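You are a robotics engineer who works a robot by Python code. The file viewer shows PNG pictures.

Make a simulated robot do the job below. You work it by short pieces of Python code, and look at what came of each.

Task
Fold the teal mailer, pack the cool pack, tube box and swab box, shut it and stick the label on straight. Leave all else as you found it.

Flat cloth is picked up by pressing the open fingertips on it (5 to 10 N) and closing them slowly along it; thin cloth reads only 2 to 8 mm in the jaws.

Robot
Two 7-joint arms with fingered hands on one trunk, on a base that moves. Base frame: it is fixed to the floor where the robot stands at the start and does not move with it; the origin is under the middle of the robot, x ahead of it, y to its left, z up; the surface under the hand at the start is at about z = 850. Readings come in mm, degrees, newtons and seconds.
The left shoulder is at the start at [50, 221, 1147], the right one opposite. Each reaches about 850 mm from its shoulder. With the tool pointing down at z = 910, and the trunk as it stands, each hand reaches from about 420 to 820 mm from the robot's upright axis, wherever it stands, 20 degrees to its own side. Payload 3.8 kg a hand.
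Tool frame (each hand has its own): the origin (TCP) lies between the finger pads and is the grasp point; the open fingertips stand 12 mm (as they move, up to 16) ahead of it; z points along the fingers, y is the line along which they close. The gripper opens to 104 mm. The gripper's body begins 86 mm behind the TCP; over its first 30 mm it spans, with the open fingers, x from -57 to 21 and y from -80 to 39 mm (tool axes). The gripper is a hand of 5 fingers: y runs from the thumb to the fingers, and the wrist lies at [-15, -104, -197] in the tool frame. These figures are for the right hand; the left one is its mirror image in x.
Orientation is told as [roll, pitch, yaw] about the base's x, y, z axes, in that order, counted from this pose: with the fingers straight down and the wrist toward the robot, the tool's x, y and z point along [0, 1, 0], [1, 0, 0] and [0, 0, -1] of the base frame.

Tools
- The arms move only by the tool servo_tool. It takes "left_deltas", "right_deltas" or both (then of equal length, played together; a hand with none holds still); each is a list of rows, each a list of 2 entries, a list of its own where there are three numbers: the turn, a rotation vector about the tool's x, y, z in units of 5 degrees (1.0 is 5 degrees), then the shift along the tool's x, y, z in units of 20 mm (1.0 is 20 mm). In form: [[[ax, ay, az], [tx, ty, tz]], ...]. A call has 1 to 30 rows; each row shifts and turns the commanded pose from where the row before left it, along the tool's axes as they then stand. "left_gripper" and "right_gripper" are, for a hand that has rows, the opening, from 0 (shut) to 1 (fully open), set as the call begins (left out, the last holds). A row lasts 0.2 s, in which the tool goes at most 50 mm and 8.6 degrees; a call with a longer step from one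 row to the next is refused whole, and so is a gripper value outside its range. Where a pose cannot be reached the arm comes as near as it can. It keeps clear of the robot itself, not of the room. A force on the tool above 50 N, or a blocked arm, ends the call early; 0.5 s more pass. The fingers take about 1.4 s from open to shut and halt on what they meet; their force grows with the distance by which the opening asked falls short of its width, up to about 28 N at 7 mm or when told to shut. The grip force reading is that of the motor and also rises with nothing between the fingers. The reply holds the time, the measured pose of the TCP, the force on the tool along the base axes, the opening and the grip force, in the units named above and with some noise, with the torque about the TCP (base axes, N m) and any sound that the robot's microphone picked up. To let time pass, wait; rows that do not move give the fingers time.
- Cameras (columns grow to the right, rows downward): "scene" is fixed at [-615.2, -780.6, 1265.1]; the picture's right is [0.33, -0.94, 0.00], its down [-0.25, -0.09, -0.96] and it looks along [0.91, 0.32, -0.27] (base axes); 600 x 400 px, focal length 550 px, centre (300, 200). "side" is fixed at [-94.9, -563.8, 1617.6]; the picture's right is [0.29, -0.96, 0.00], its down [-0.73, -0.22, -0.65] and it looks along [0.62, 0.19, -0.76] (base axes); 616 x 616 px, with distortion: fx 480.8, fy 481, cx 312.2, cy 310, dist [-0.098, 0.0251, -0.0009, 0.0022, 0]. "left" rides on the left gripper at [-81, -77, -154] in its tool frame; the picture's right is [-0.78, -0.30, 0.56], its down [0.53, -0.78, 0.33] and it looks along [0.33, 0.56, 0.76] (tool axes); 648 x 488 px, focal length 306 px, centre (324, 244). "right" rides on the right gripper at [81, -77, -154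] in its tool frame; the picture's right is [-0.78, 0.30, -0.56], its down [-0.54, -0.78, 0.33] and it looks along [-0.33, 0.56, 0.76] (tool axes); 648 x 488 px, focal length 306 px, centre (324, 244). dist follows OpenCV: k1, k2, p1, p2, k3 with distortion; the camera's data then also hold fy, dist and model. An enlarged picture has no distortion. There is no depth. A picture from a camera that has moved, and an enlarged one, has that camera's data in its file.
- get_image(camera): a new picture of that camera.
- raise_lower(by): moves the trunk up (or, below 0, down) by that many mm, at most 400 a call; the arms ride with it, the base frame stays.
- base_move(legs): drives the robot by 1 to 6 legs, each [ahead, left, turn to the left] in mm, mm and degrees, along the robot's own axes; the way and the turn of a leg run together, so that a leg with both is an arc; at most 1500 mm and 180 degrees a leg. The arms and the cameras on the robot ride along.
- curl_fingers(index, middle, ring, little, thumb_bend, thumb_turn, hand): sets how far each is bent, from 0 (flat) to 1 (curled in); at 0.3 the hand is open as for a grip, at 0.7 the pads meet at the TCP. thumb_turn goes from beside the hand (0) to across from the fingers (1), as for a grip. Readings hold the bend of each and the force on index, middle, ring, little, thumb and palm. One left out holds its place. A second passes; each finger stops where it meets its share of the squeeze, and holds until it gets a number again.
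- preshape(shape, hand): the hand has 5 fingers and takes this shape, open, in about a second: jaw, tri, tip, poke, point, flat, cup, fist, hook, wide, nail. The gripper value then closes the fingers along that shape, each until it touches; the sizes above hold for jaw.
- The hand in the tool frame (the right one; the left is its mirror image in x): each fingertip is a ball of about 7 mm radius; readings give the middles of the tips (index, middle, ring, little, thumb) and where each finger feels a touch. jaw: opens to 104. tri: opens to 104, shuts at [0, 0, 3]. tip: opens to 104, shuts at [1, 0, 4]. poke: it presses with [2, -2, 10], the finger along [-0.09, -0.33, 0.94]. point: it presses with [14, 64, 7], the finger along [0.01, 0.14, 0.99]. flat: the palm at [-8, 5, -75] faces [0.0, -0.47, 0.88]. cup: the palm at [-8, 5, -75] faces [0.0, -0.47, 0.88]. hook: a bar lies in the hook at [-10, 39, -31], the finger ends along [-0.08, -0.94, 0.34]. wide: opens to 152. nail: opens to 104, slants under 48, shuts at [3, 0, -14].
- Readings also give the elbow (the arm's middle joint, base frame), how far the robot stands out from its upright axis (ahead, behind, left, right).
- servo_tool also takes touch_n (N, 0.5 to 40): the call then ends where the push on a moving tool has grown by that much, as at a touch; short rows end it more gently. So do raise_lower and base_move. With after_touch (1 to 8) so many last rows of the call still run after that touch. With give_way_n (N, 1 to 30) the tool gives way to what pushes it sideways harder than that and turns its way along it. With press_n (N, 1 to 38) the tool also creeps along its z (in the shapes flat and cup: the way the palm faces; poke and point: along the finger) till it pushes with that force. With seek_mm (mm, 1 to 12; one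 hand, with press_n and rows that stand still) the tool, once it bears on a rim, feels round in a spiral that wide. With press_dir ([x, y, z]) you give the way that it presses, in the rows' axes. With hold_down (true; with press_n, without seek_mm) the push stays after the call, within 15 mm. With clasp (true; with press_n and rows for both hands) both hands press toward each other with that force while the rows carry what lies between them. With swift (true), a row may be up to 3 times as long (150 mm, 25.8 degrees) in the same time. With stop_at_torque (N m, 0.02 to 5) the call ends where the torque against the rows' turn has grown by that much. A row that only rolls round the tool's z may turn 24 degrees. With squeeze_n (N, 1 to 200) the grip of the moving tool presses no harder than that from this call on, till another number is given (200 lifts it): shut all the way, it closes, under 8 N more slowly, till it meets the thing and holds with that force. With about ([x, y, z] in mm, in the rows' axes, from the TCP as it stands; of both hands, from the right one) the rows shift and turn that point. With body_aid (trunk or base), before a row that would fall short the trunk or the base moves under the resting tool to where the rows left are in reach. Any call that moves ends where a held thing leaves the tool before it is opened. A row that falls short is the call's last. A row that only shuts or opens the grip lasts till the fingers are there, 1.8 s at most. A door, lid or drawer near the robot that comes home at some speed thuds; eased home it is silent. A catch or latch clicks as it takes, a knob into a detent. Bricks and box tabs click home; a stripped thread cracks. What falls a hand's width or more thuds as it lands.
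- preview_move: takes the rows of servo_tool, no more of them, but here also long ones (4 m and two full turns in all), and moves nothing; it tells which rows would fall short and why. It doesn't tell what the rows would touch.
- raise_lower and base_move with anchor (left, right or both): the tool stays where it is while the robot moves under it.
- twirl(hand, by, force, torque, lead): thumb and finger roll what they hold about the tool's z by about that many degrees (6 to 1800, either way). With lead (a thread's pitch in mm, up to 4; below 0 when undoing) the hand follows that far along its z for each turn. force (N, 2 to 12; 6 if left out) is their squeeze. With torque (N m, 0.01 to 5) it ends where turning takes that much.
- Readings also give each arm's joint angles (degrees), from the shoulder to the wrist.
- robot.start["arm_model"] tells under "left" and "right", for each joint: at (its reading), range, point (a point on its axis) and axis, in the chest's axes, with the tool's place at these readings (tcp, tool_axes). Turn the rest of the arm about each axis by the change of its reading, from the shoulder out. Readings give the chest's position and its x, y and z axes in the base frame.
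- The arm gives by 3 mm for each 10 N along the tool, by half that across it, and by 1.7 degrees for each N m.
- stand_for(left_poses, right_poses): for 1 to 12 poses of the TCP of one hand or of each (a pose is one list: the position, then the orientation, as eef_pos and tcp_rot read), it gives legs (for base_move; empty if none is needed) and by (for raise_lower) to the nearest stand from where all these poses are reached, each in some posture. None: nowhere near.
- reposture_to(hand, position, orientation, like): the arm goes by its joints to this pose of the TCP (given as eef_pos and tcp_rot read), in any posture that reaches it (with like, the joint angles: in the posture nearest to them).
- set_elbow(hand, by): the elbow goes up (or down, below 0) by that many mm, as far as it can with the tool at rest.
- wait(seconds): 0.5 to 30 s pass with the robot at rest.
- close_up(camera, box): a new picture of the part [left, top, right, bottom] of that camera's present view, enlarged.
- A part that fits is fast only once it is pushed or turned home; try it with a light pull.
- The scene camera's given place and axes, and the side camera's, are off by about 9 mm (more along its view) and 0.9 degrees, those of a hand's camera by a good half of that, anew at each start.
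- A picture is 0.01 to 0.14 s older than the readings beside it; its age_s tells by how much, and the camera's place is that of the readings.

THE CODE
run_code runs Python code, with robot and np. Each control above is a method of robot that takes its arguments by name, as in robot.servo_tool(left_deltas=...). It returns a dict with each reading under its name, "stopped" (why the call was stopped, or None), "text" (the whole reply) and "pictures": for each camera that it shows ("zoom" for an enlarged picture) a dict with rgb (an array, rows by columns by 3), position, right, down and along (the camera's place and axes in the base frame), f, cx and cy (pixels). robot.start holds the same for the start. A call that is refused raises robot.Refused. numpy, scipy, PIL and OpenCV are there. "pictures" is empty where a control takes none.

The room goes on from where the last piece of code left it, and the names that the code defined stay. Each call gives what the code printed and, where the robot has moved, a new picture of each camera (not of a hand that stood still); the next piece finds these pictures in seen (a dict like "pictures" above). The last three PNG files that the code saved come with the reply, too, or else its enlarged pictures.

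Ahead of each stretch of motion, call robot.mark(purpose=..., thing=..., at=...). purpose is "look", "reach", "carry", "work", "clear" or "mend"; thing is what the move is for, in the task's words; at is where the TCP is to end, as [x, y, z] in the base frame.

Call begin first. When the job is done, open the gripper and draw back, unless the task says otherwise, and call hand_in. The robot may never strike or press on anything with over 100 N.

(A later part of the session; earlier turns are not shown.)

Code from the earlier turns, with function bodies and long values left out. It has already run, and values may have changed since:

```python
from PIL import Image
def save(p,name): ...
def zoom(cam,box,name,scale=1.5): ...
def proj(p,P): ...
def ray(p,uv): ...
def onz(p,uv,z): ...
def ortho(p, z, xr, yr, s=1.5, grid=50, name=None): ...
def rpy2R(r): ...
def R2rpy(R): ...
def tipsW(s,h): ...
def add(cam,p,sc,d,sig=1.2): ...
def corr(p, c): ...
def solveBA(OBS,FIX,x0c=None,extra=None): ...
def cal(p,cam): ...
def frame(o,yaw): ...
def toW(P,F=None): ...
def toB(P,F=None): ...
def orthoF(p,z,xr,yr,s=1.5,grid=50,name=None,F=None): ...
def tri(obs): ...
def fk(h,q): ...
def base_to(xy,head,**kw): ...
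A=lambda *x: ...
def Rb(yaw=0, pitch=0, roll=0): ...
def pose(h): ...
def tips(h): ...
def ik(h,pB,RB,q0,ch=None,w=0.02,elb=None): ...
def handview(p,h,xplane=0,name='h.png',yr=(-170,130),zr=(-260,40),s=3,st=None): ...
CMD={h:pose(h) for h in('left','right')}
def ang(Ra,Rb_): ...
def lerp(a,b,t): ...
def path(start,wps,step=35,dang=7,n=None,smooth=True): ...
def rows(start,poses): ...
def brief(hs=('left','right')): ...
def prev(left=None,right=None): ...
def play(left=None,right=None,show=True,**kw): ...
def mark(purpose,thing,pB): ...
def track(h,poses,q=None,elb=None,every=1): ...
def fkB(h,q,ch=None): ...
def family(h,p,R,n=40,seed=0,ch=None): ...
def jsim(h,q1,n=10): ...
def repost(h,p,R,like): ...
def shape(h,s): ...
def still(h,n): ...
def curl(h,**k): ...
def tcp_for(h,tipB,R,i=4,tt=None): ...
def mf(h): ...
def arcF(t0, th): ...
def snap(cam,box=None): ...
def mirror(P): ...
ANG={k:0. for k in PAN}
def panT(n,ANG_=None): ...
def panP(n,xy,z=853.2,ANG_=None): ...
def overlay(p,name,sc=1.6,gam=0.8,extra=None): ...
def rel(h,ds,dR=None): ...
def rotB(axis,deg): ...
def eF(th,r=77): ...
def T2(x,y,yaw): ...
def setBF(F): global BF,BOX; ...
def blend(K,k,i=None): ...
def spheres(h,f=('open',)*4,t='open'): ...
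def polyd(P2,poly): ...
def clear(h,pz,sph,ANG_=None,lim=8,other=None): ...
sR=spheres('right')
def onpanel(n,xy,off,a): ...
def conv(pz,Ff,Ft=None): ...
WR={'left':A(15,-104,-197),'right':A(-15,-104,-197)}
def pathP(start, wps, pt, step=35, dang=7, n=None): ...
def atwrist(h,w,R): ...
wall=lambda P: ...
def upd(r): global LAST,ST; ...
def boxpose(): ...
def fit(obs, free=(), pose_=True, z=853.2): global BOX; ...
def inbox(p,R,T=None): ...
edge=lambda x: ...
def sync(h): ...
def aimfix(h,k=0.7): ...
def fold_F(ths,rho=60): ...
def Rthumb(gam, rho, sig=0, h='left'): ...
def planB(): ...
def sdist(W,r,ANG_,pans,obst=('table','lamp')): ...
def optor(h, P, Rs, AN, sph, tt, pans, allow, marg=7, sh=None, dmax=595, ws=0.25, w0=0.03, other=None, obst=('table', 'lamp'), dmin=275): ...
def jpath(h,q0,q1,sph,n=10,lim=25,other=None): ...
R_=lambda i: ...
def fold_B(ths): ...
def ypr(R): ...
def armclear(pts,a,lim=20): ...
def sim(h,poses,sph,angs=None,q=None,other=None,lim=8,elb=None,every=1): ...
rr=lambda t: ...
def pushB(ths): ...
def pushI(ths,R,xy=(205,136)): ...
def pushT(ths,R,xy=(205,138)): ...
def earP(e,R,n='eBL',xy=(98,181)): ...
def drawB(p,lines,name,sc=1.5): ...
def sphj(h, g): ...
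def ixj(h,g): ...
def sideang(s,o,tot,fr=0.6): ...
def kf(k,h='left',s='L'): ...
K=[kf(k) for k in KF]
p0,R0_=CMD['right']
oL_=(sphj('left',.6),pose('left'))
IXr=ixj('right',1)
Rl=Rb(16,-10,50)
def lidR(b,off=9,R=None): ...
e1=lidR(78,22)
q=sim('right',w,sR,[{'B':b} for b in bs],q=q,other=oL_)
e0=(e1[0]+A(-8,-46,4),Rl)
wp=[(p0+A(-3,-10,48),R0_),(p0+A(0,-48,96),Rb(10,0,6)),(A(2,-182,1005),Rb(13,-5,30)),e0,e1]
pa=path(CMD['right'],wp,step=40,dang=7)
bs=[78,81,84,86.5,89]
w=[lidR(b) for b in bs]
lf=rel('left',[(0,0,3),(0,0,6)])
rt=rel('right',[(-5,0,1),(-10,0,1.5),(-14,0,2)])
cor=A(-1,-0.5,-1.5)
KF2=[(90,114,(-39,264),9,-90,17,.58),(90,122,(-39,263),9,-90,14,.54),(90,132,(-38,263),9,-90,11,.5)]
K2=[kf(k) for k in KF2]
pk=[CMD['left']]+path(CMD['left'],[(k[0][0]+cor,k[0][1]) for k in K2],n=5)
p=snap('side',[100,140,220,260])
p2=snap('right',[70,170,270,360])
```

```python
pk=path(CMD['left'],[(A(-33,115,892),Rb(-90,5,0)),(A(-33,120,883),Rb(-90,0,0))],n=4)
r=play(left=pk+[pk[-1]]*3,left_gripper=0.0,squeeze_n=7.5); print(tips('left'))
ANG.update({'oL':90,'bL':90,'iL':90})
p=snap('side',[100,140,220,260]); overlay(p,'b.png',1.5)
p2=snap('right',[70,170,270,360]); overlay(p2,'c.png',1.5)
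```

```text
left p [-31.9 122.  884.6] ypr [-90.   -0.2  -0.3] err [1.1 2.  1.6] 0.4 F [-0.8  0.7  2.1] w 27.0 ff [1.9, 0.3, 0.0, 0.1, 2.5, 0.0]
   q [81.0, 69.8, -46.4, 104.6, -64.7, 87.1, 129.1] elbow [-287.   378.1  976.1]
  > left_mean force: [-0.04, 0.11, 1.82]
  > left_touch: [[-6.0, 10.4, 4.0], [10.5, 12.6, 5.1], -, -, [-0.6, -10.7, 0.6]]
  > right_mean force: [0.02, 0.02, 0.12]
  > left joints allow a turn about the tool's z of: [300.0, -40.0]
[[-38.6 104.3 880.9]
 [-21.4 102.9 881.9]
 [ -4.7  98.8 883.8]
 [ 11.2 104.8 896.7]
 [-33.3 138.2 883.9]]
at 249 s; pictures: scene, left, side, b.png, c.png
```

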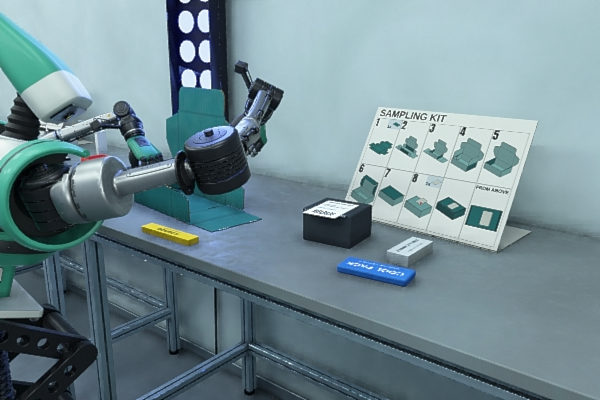

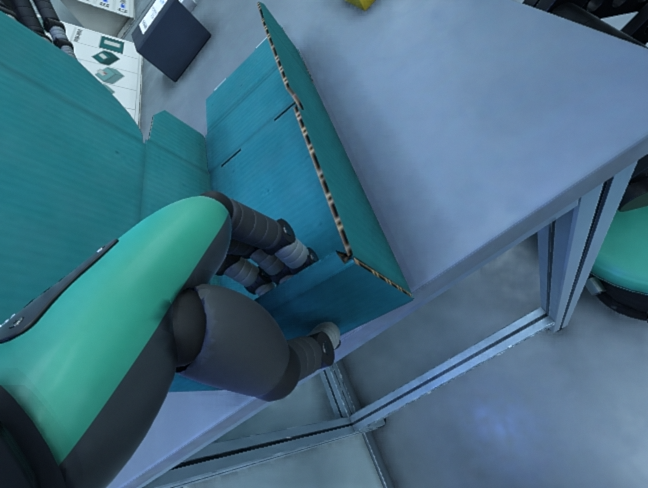

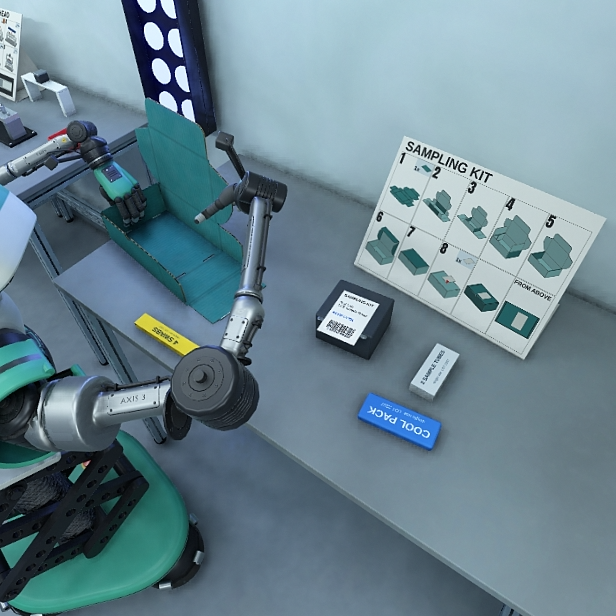

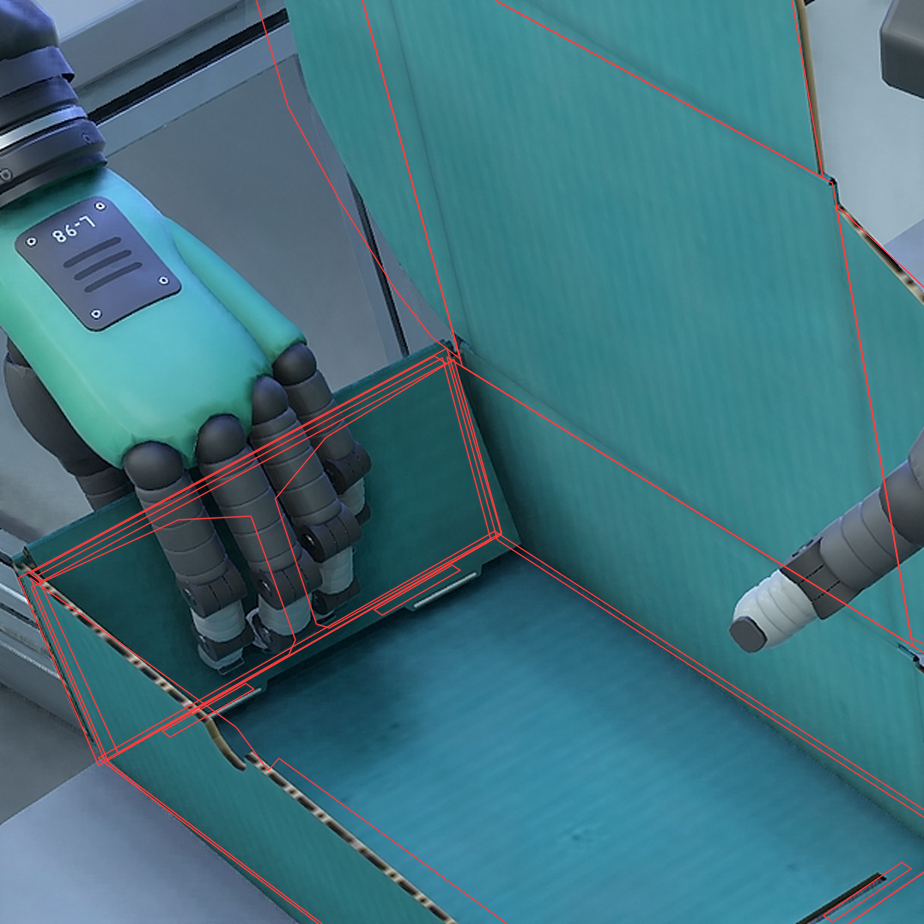

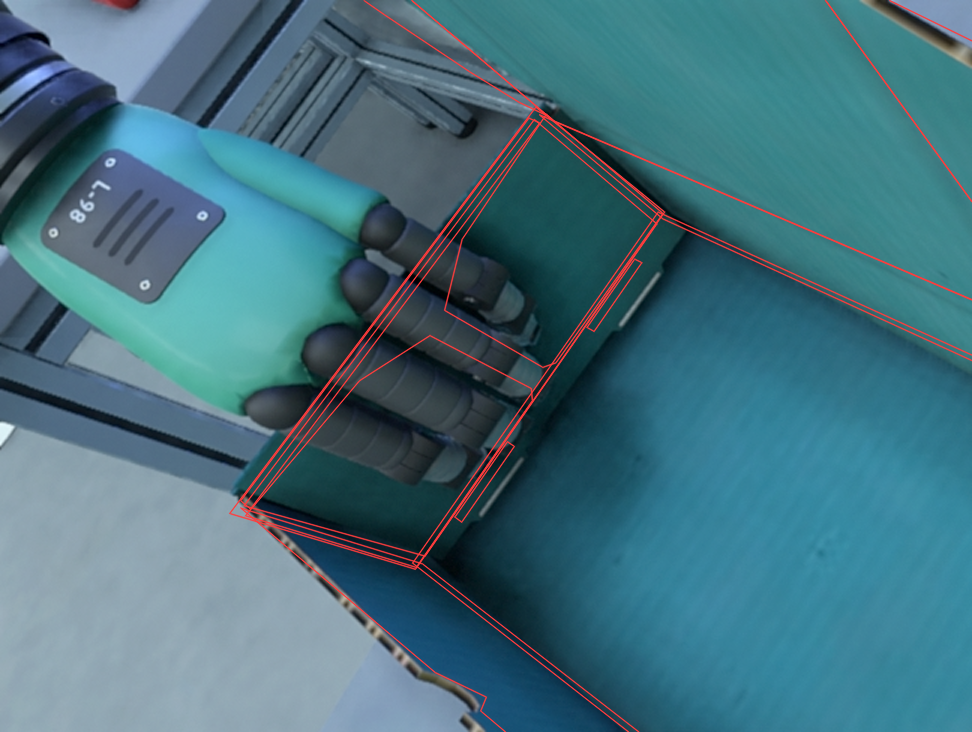

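```python
r=play(left=rel('left',[(0,1,-1),(0,1.5,-2),(0,1.5,-3),(0,1.5,-3),(0,1.5,-3)]),left_gripper=0.0,squeeze_n=22); print(tips('left'))
p=snap('side',[100,140,220,260]); overlay(p,'b.png',1.5)
p2=snap('right',[70,170,270,360]); Image.fromarray((255*(p2['rgb']/255.)**0.65).astype(np.uint8)).resize((972,923),Image.LANCZOS).save('c.png')
p3=snap('left',[290,210,450,330]); Image.fromarray((255*(p3['rgb']/255.)**0.65).astype(np.uint8)).resize((900,675),Image.LANCZOS).save('a.png')
```

```text
left p [-31.9 122.4 882.7] ypr [-90.1  -0.1  -0.3] err [1.1 0.9 2.7] 0.3 F [ 0.6 -0.3  0.2] w 14.9 ff [8.8, 4.9, 0.0, 1.3, 15.0, 0.0]
   q [80.6, 70.1, -46.5, 104.6, -64.7, 86.9, 128.7] elbow [-287.   378.1  976.1]
  > left_mean force: [-0.28, -0.01, 1.35]
  > left_touch: [[-7.2, 7.1, 3.3], [10.5, 6.6, 3.3], -, [42.7, 9.3, -11.9], [-0.9, -3.1, 0.2]]
  > right_mean force: [-0.11, 0.17, -0.02]
  > left joints allow a turn about the tool's z of: [300.0, -40.0]
[[-39.6 111.4 879.8]
 [-20.7 110.1 879.5]
 [ -4.7 105.  883.6]
 [ 10.6 107.9 895.9]
 [-32.7 129.7 882.3]]
at 250 s; pictures: scene, left, side, b.png, c.png, a.png
```

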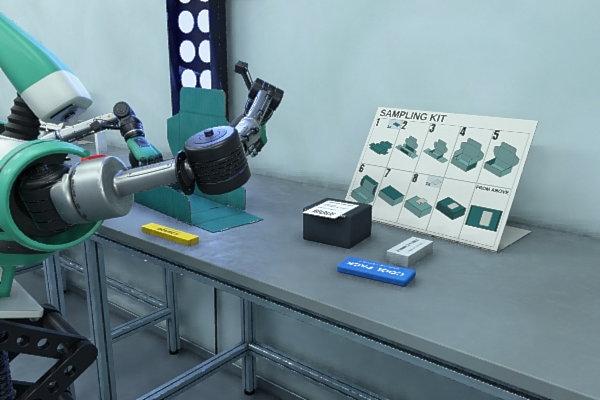

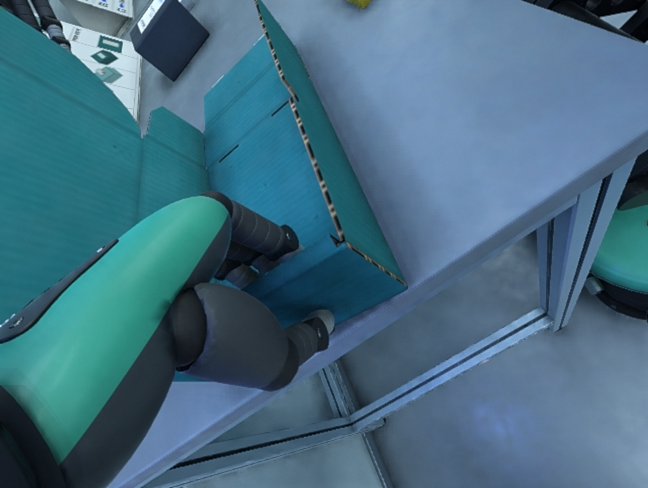

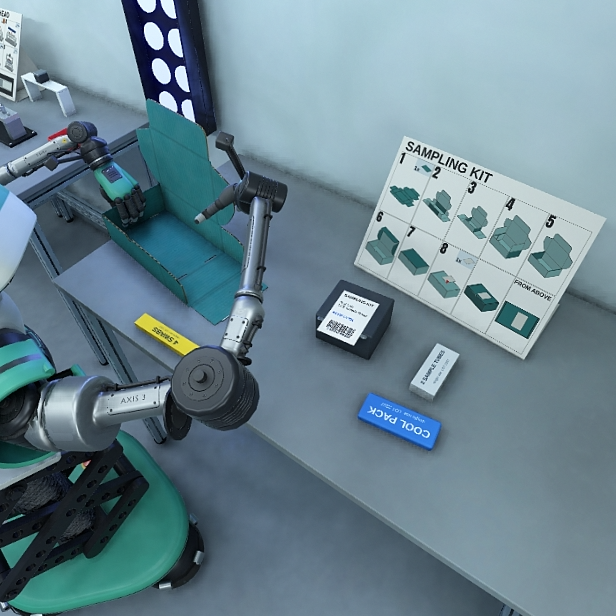

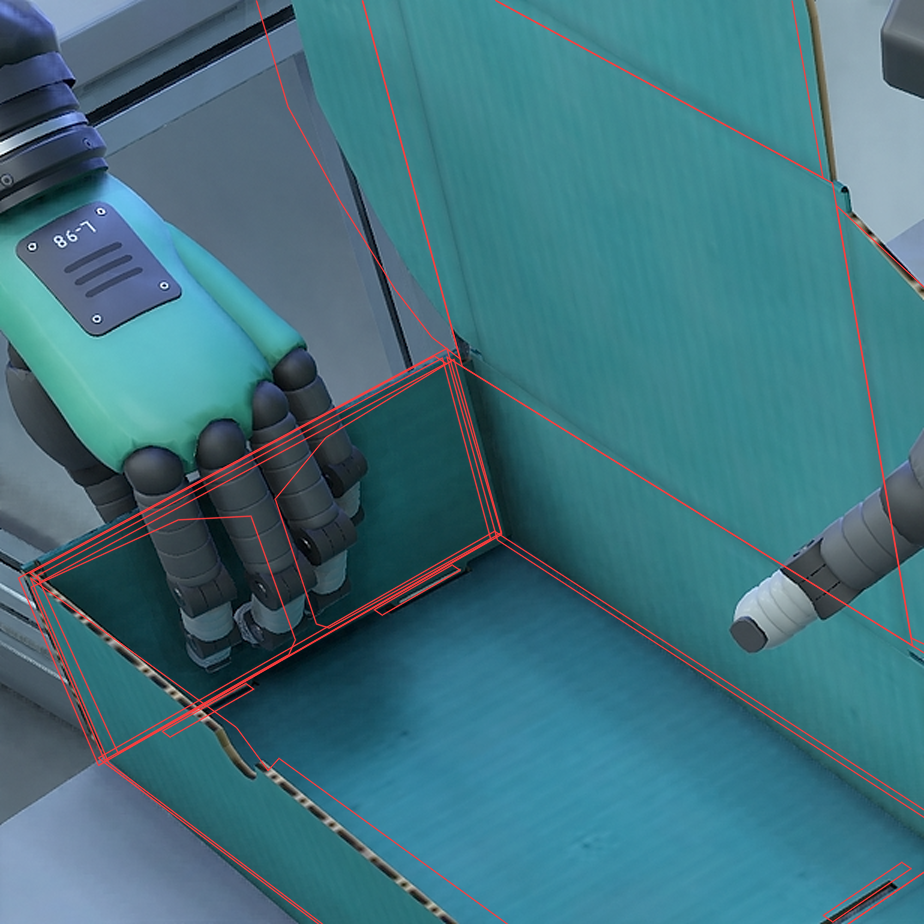

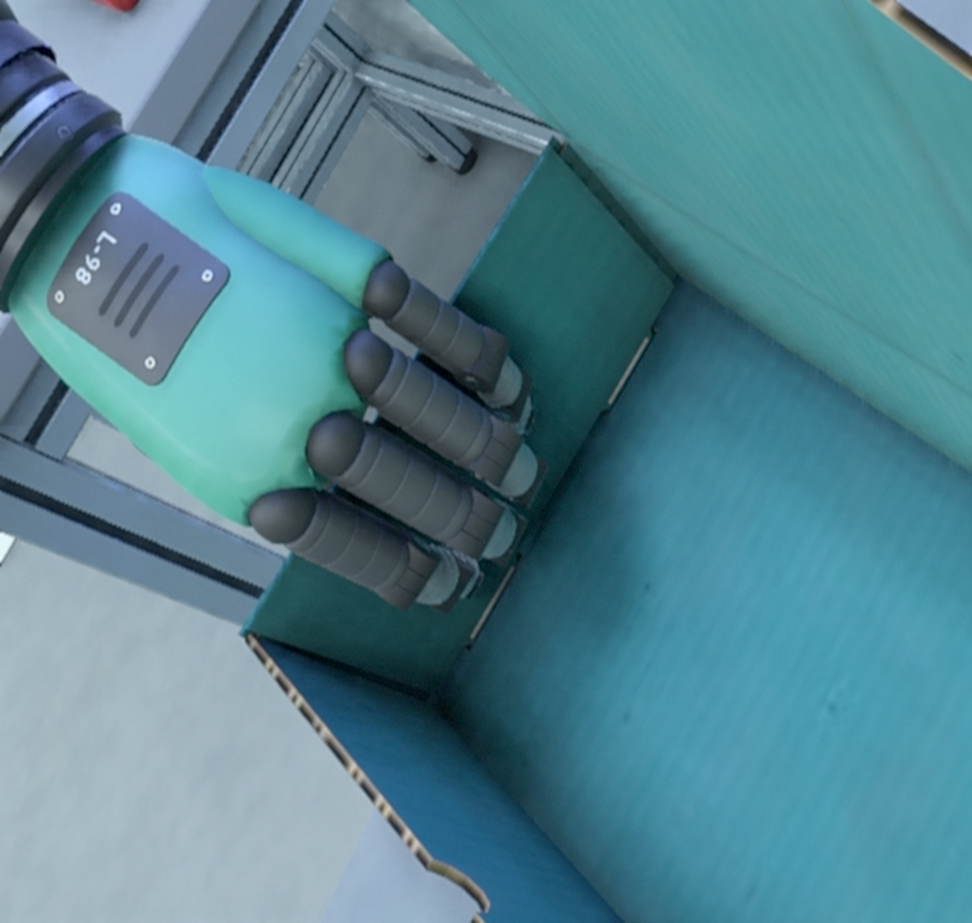

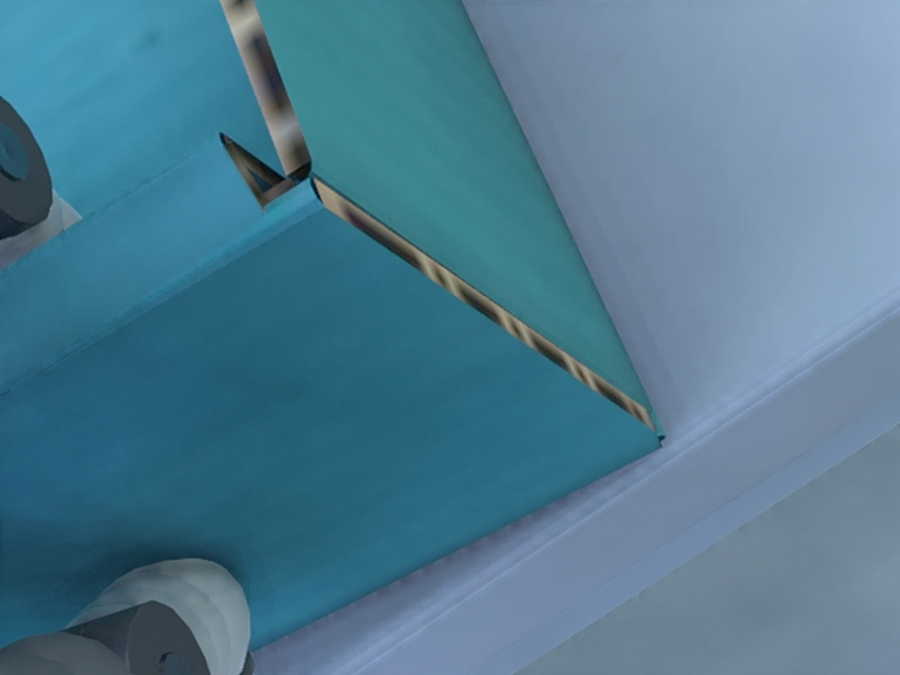

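```python
r=play(left=rel('left',[(0,0,0),(0,0,-3),(0,0,-6),(0,0,-9),(0,0,-12),(0,0,-14),(0,0,-14),(0,0,-14)]),left_gripper=0.0,squeeze_n=200); print(tips('left'))
def big(p,name,w=900,g=0.65): Image.fromarray((255*(p['rgb']/255.)**g).astype(np.uint8)).resize((w,int(w*p['rgb'].shape[0]/p['rgb'].shape[1])),Image.LANCZOS).save(name)
big(snap('side',[100,170,180,250]),'b.png')
big(snap('right',[130,200,250,340]),'c.png',800)
big(snap('left',[290,190,450,310]),'a.png')
```

```text
left p [-33.4 121.8 879.6] ypr [-90.3   0.3   0.4] err [-0.4  0.3 13.6] 0.6 F [-1.4  2.1 26.2] w 11.3 ff [15.2, 8.0, 1.8, 1.2, 28.5, 0.0]
   q [79.8, 70.7, -46.3, 105.0, -64.5, 85.8, 127.7] elbow [-291.5  376.9  973.8]
  > left_mean force: [-0.52, 2.82, 26.32]
  > left_touch: [[-1.1, 6.4, 2.6], [12.0, 7.2, 2.9], [28.3, 6.6, -1.2], [44.1, 8.1, -13.2], [0.9, -3.1, 0.1]]
  > right_mean force: [0.3, 0.01, -0.01]
  > right_touch: [[7.6, 52.0, 5.3], -, -, -, -]
  > left joints allow a turn about the tool's z of: [300.0, -40.0]
[[-33.6 112.  876.9]
 [-20.8 110.3 876.6]
 [ -5.5 108.6 880.8]
 [  9.3 108.  892.6]
 [-32.3 129.4 880.1]]
at 252 s; pictures: scene, left, side, b.png, c.png, a.png
```

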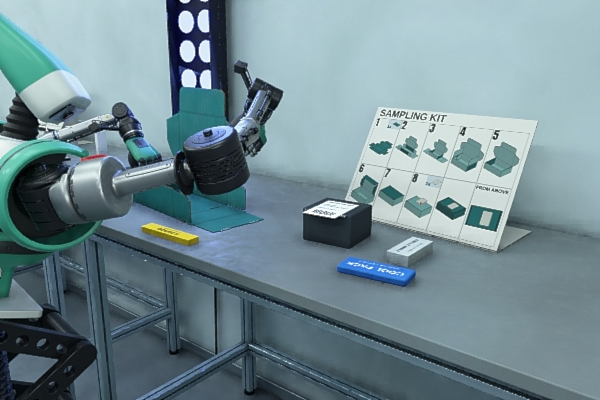

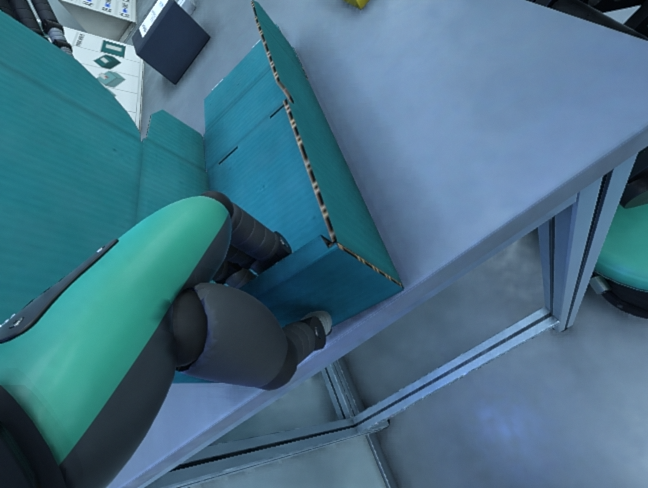

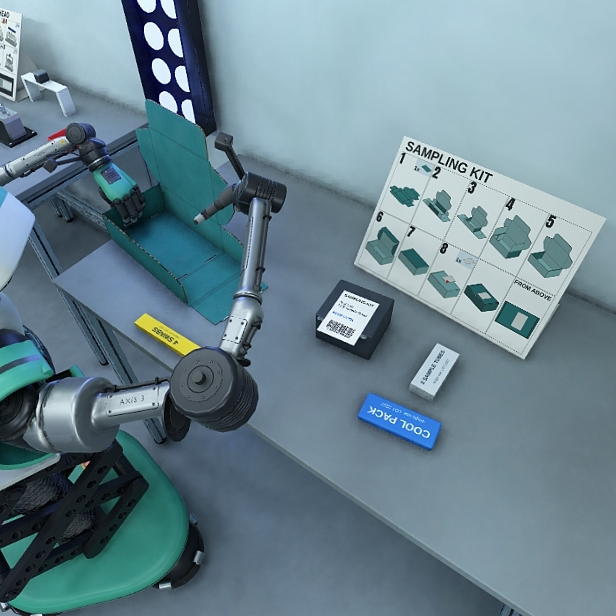

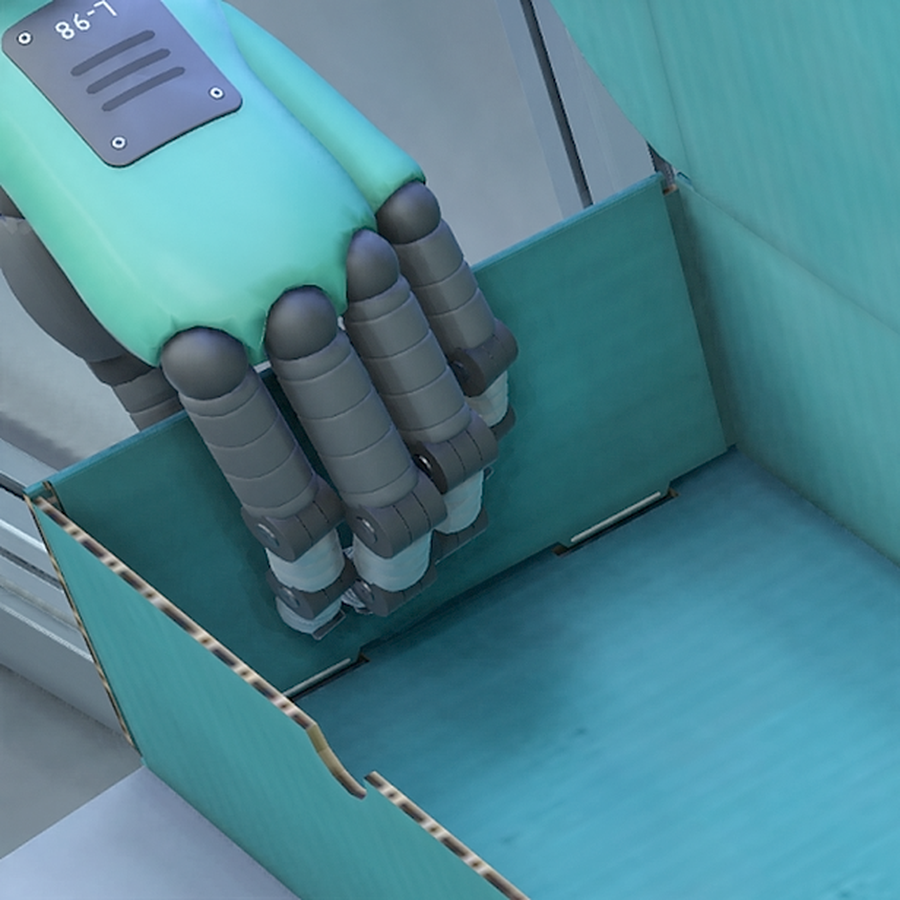

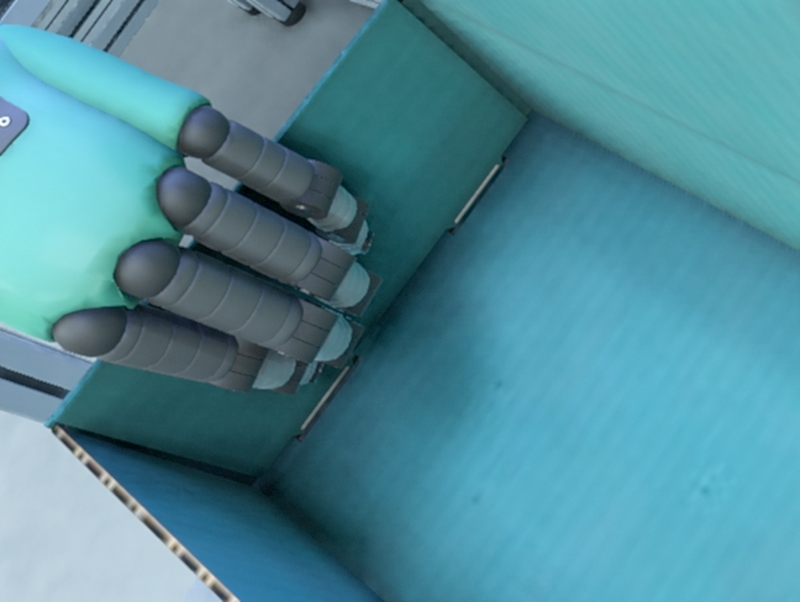

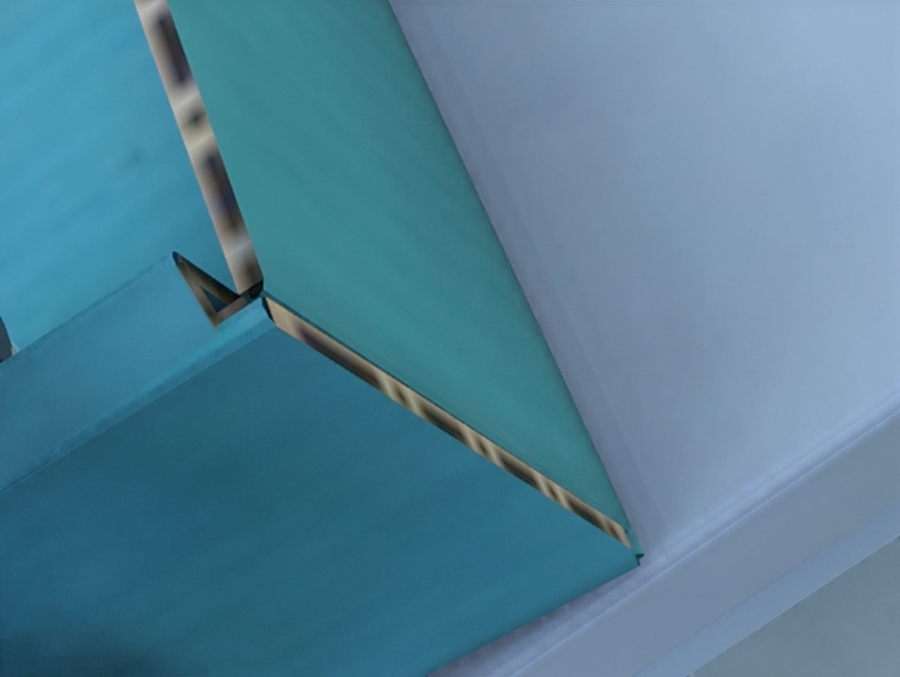

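```python
print(LAST['text'][-900:])
pa_=snap('side',[140,200,175,228]); big(pa_,'a.png',900,0.55)
pb_=snap('right',[185,222,225,262]); big(pb_,'b.png',800,0.55)
pc_=snap('side',[148,176,170,198]); big(pc_,'c.png',700,0.55)
```

```text
1033.7]
right_tcp_rot: [50.3, 12.4, -8.2]
right_ft_force: [0.6, 0.4, -0.7]
right_mean force: [0.3, 0.01, -0.01]
right_moment: [-0.02, 0.0, -0.01]
right_grip_width: 101.4
right_gripper_force: 0.1
right_shape: jaw
right_bend: [0.31, 0.3, 0.3, 0.3, 0.3, 0.97]
right_finger forces: [0.3, 0.0, 0.0, 0.0, 0.1, 0.0]
right_fingertips: [[5.6, 58.8, 3.2], [-11.6, 59.1, 4.1], [-27.8, 58.9, -0.3], [-42.4, 57.4, -19.8], [-0.5, -59.9, 1.9]]
right_touch: [[7.6, 52.0, 5.3], -, -, -, -]
right_joint angles: [126.8, 48.5, -90.2, 88.8, 129.6, -60.1, 40.2]
right_elbow: [183.8, -345.5, 1079.7]
left joints allow a turn about the tool's z of: [300.0, -40.0]
trunk travel left (down, up): [-105.0, 352.0]
robot x, y, heading: [115.9, 168.9, -28.2]
stands out: [659.0, 376.0, 562.0, 488.0]
chest position: [168.7, 141.1, 1025.8]
chest axes: [[0.8375, -0.4516, -0.3077], [0.4749, 0.88, 0.0008], [0.2704, -0.1468, 0.9515]]
at 252 s; pictures: a.png, b.png, c.png
```

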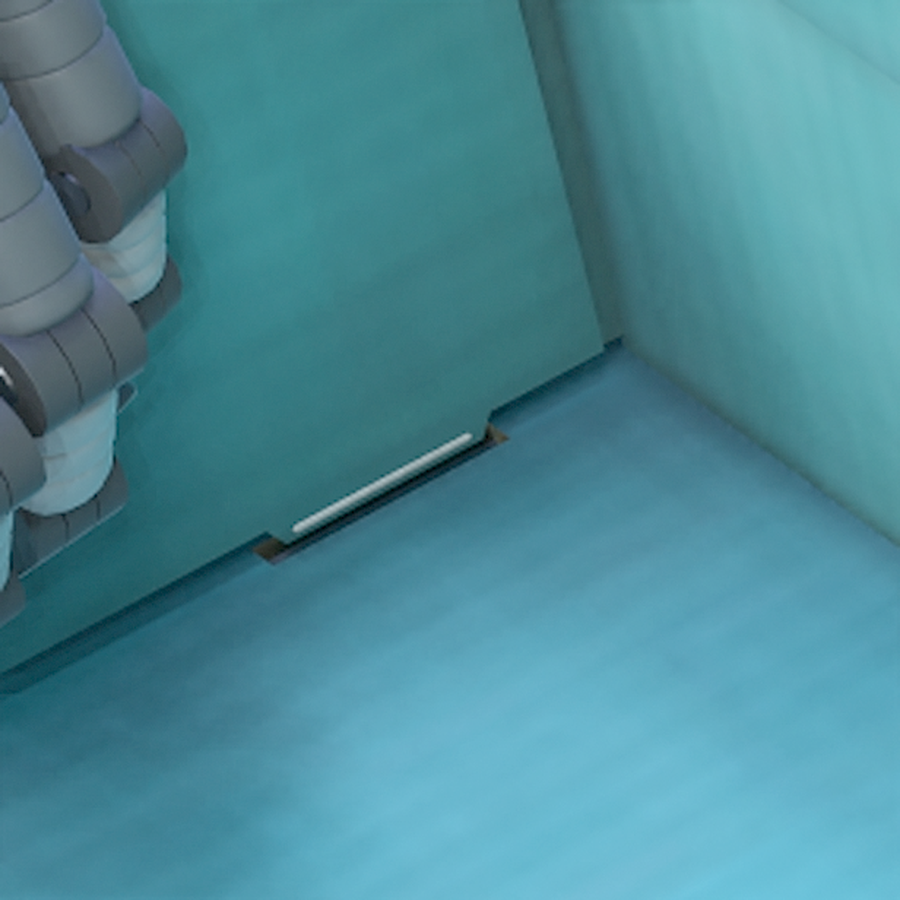

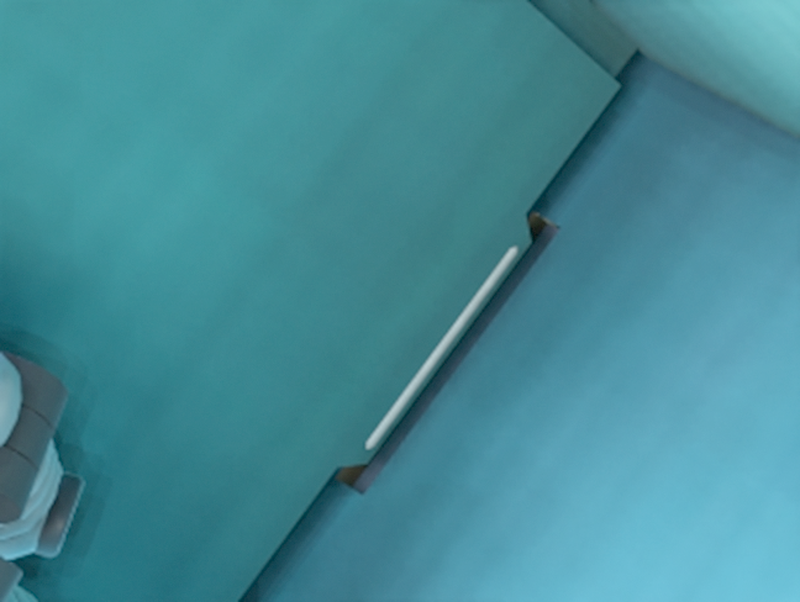

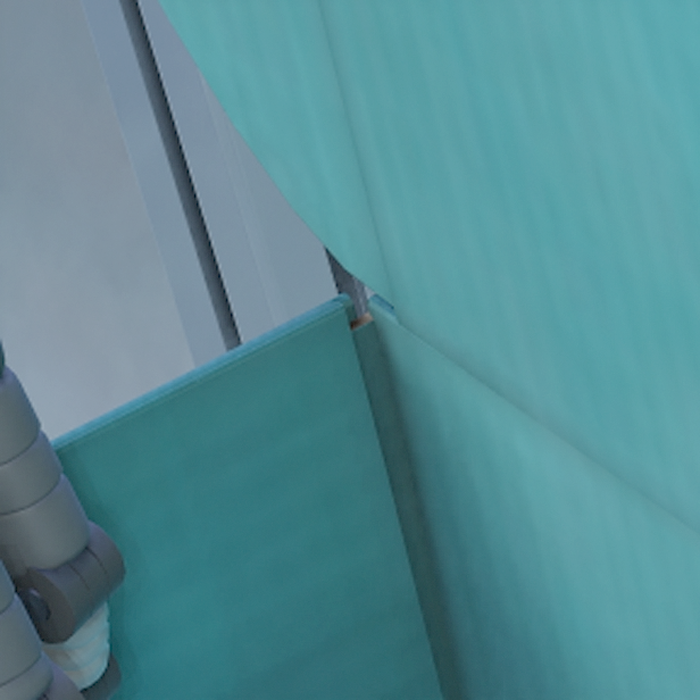

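```python
pc=A(-33,121.5,879)
Rr=lambda th: rotB((0,1,0),th)@Rb(-90,0,0)
w=[(pc+A(0,0,-4),Rr(0)),(pc,Rr(0))]+[(pc+A(0,0,-0.3*i),Rr(t)) for i,t in enumerate((4.5,9,13.5,18))]
print(np.round(w[-1][0]+w[-1][1]@WR['left']))
sim('left',w[-1:],sphj('left',0.08),lim=12)
print(prev(left=w))
```

```text
[  42.  226. 1061.]
0 [-33. 122. 878.] q [ 85  60 -51  90 -61 100 135] e0 el [-248  348  965] m3~base+:11 r3~base+:10 i2~eFL+:10 i3~eFL+:5 m2~eFL+:12 m3~eFL+:5 r3~eFL+:6 t1~eFL-:6 t2~eFL-:1 r3~eBL+:10 l3~eBL+:7 i3~oL+:8 m3~oL+:8 r3~oL+:9 l3~oL+:10 t0~oL-:9 t1~oL-:3 t2~oL-:-2 t0~bL-:10 t1~bL+:11 palm~bL-:9 i2~iL-:7 i3~iL-:1 m2~iL-:8 m3~iL-:1 r2~iL-:9 r3~iL-:2 l2~iL-:9 l3~iL-:4 t1~iL+:10 t2~iL+:5 palm~iL-:10 wrist~dL+:12 r3~table:13 
every row is in reach
left fingertips at the last pose, as now bent (base frame): [[661.0, 150.0, 877.0], [672.0, 144.0, 873.0], [686.0, 136.0, 872.0], [702.0, 128.0, 879.0], [670.0, 165.0, 880.0]]
at 252 s; pictures: scene, side
```

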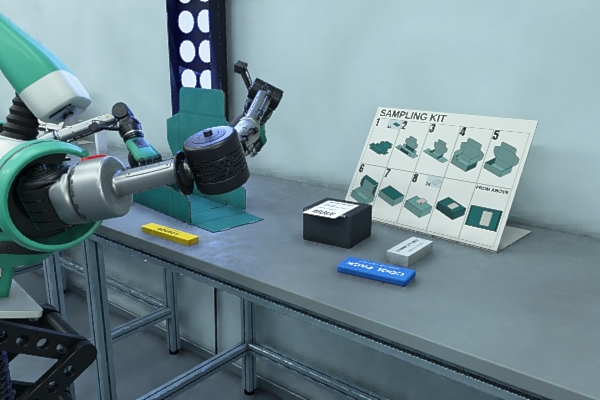

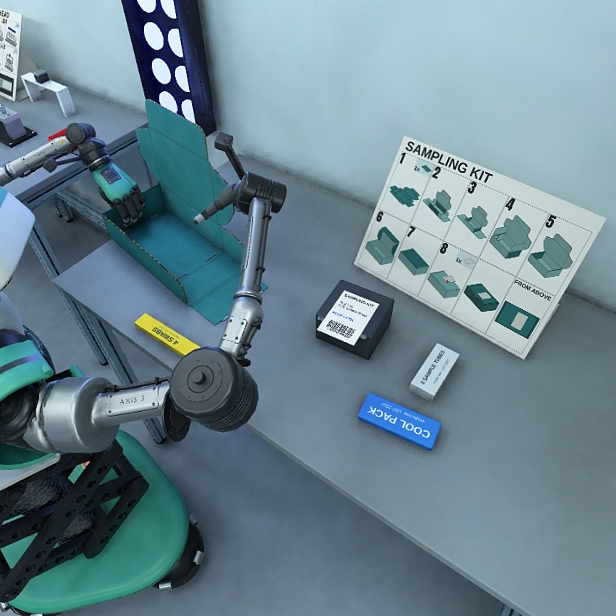

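```python
Rr=lambda th,pi: rotB((0,1,0),th)@Rb(-90,pi,0)
w=[(pc+A(0,0,-5),Rr(0,0)),(pc,Rr(1,0.5))]+[(pc+A(0,0,-0.7*i),Rr(t,0.4*t)) for i,t in enumerate((5,10,15,19))]
sim('left',w[-1:],sphj('left',0.08),lim=12)
mark('work','mailer left inner panel tabs',w[-1][0]-A(0,0,8))
r=play(left=w+[w[-1]],left_gripper=0.0,squeeze_n=5); print(tips('left'))
big(snap('side',[100,150,200,250]),'b.png')
big(snap('right',[100,170,260,340]),'c.png',800)
```

```text
0 [-33. 122. 877.] q [ 81  62 -49  89 -56  96 132] e0 el [-260  356  960] m3~base+:11 r3~base+:9 i2~eFL+:8 i3~eFL+:5 m2~eFL+:10 m3~eFL+:5 r2~eFL+:11 r3~eFL+:6 t1~eFL-:9 t2~eFL-:1 r2~eBL+:11 r3~eBL+:10 l1~eBL+:9 l2~eBL+:8 l3~eBL+:5 palm~eBL+:11 i2~oL+:11 i3~oL+:8 m3~oL+:8 r3~oL+:9 l1~oL+:9 l2~oL+:11 l3~oL+:8 t1~oL-:6 t2~oL-:-2 palm~oL+:6 i1~bL-:11 r1~bL-:10 l1~bL-:4 palm~bL-:3 i1~iL-:10 i2~iL-:5 i3~iL-:2 m1~iL-:12 m2~iL-:6 m3~iL-:2 r1~iL-:9 r2~iL-:7 r3~iL-:2 l1~iL-:3 l2~iL-:4 l3~iL-:2 t2~iL+:4 palm~iL-:5 r3~table:13 
left p [-33.8 121.4 882.1] ypr [-88.2   7.1 -18.8] err [-0.8 -0.1  5.2] 0.7 F [ 0.  -1.5  3. ] w 11.2 ff [2.1, 0.6, 0.1, 3.4, 4.4, 0.0]
   q [81.3, 62.0, -48.2, 89.1, -55.4, 97.3, 132.4] elbow [-258.9  356.7  959.1]
  > left_touch: [[-6.0, 5.2, 2.8], [12.0, 6.5, 3.6], -, [48.6, 15.7, -66.9], [0.1, -4.6, 2.0]]
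  > left joints allow a turn about the tool's z of: [40.0, -40.0]
[[-39.4 110.6 881.6]
 [-24.3 109.  876.3]
 [ -7.4 108.1 875.1]
 [  9.4 108.6 881.5]
 [-35.1 131.  879.7]]
at 254 s; pictures: scene, left, side, b.png, c.png
```

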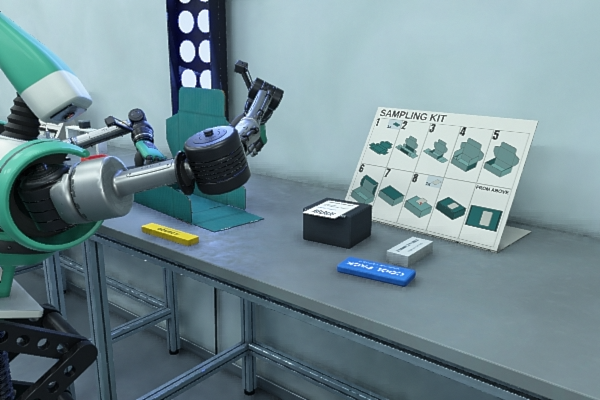

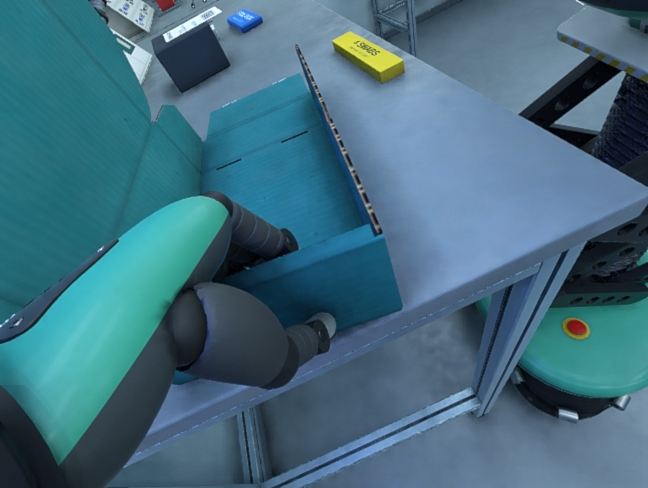

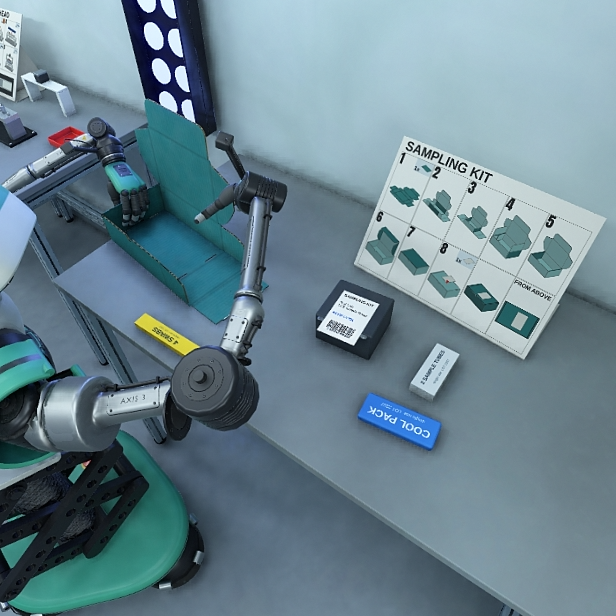

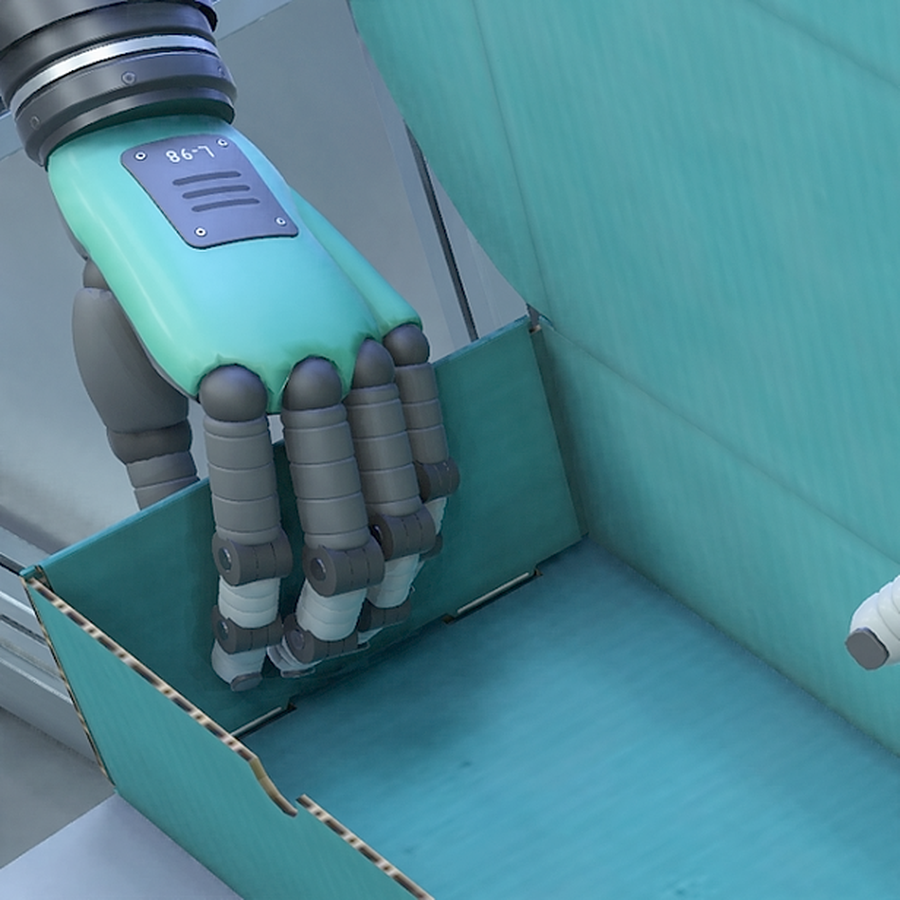

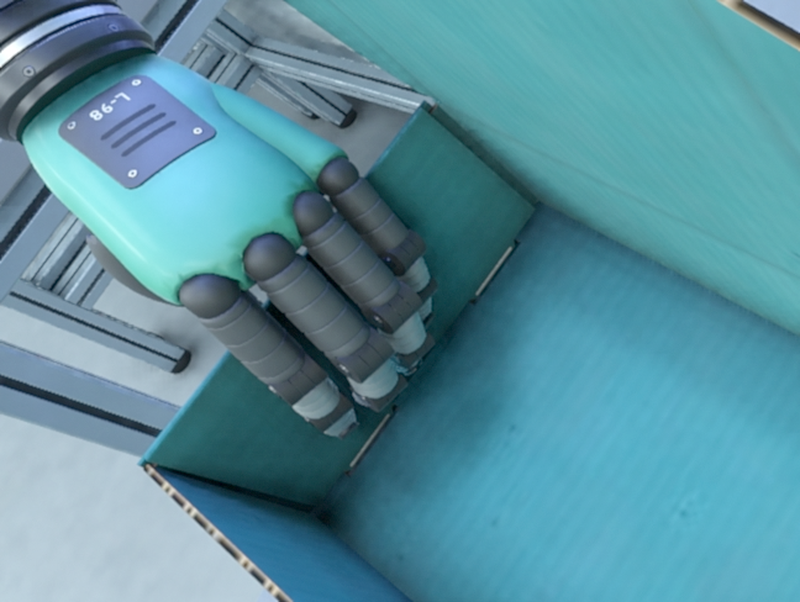

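```python
r=play(left=rel('left',[(0,0,-3),(0,0,-6),(0,0,-9),(0,0,-11),(0,0,-13),(0,0,-13),(0,0,-13)])); print(tips('left'))
big(snap('side',[140,176,180,226]),'b.png')
big(snap('right',[185,222,225,262]),'c.png',700)
```

```text
left p [-32.1 121.1 873.5] ypr [-88.4   7.1 -17.7] err [ 0.9 -0.4  9.6] 1.6 F [ 0.9  0.1 14.4] w 10.7 ff [1.6, 0.2, 0.1, 5.6, 4.8, 6.4]
   q [80.2, 62.4, -48.3, 89.5, -56.0, 96.0, 130.8] elbow [-260.3  358.7  957.6]
  > left_mean force: [0.45, -0.56, 15.23]
  > left_touch: [[-5.3, 3.5, 2.7], [11.0, 4.8, 2.5], -, [50.0, 15.3, -73.6], [-0.6, -5.2, 3.8]]
  > right_mean force: [0.55, 0.03, 0.12]
  > right_touch: [[6.4, 52.4, 5.5], -, -, -, -]
  > left joints allow a turn about the tool's z of: [40.0, -40.0]
[[-37.2 110.3 874.1]
 [-21.4 109.8 869. ]
 [ -5.6 107.7 867. ]
 [ 12.1 107.  873.6]
 [-34.  131.5 869.8]]
at 256 s; pictures: scene, left, side, b.png, c.png
```

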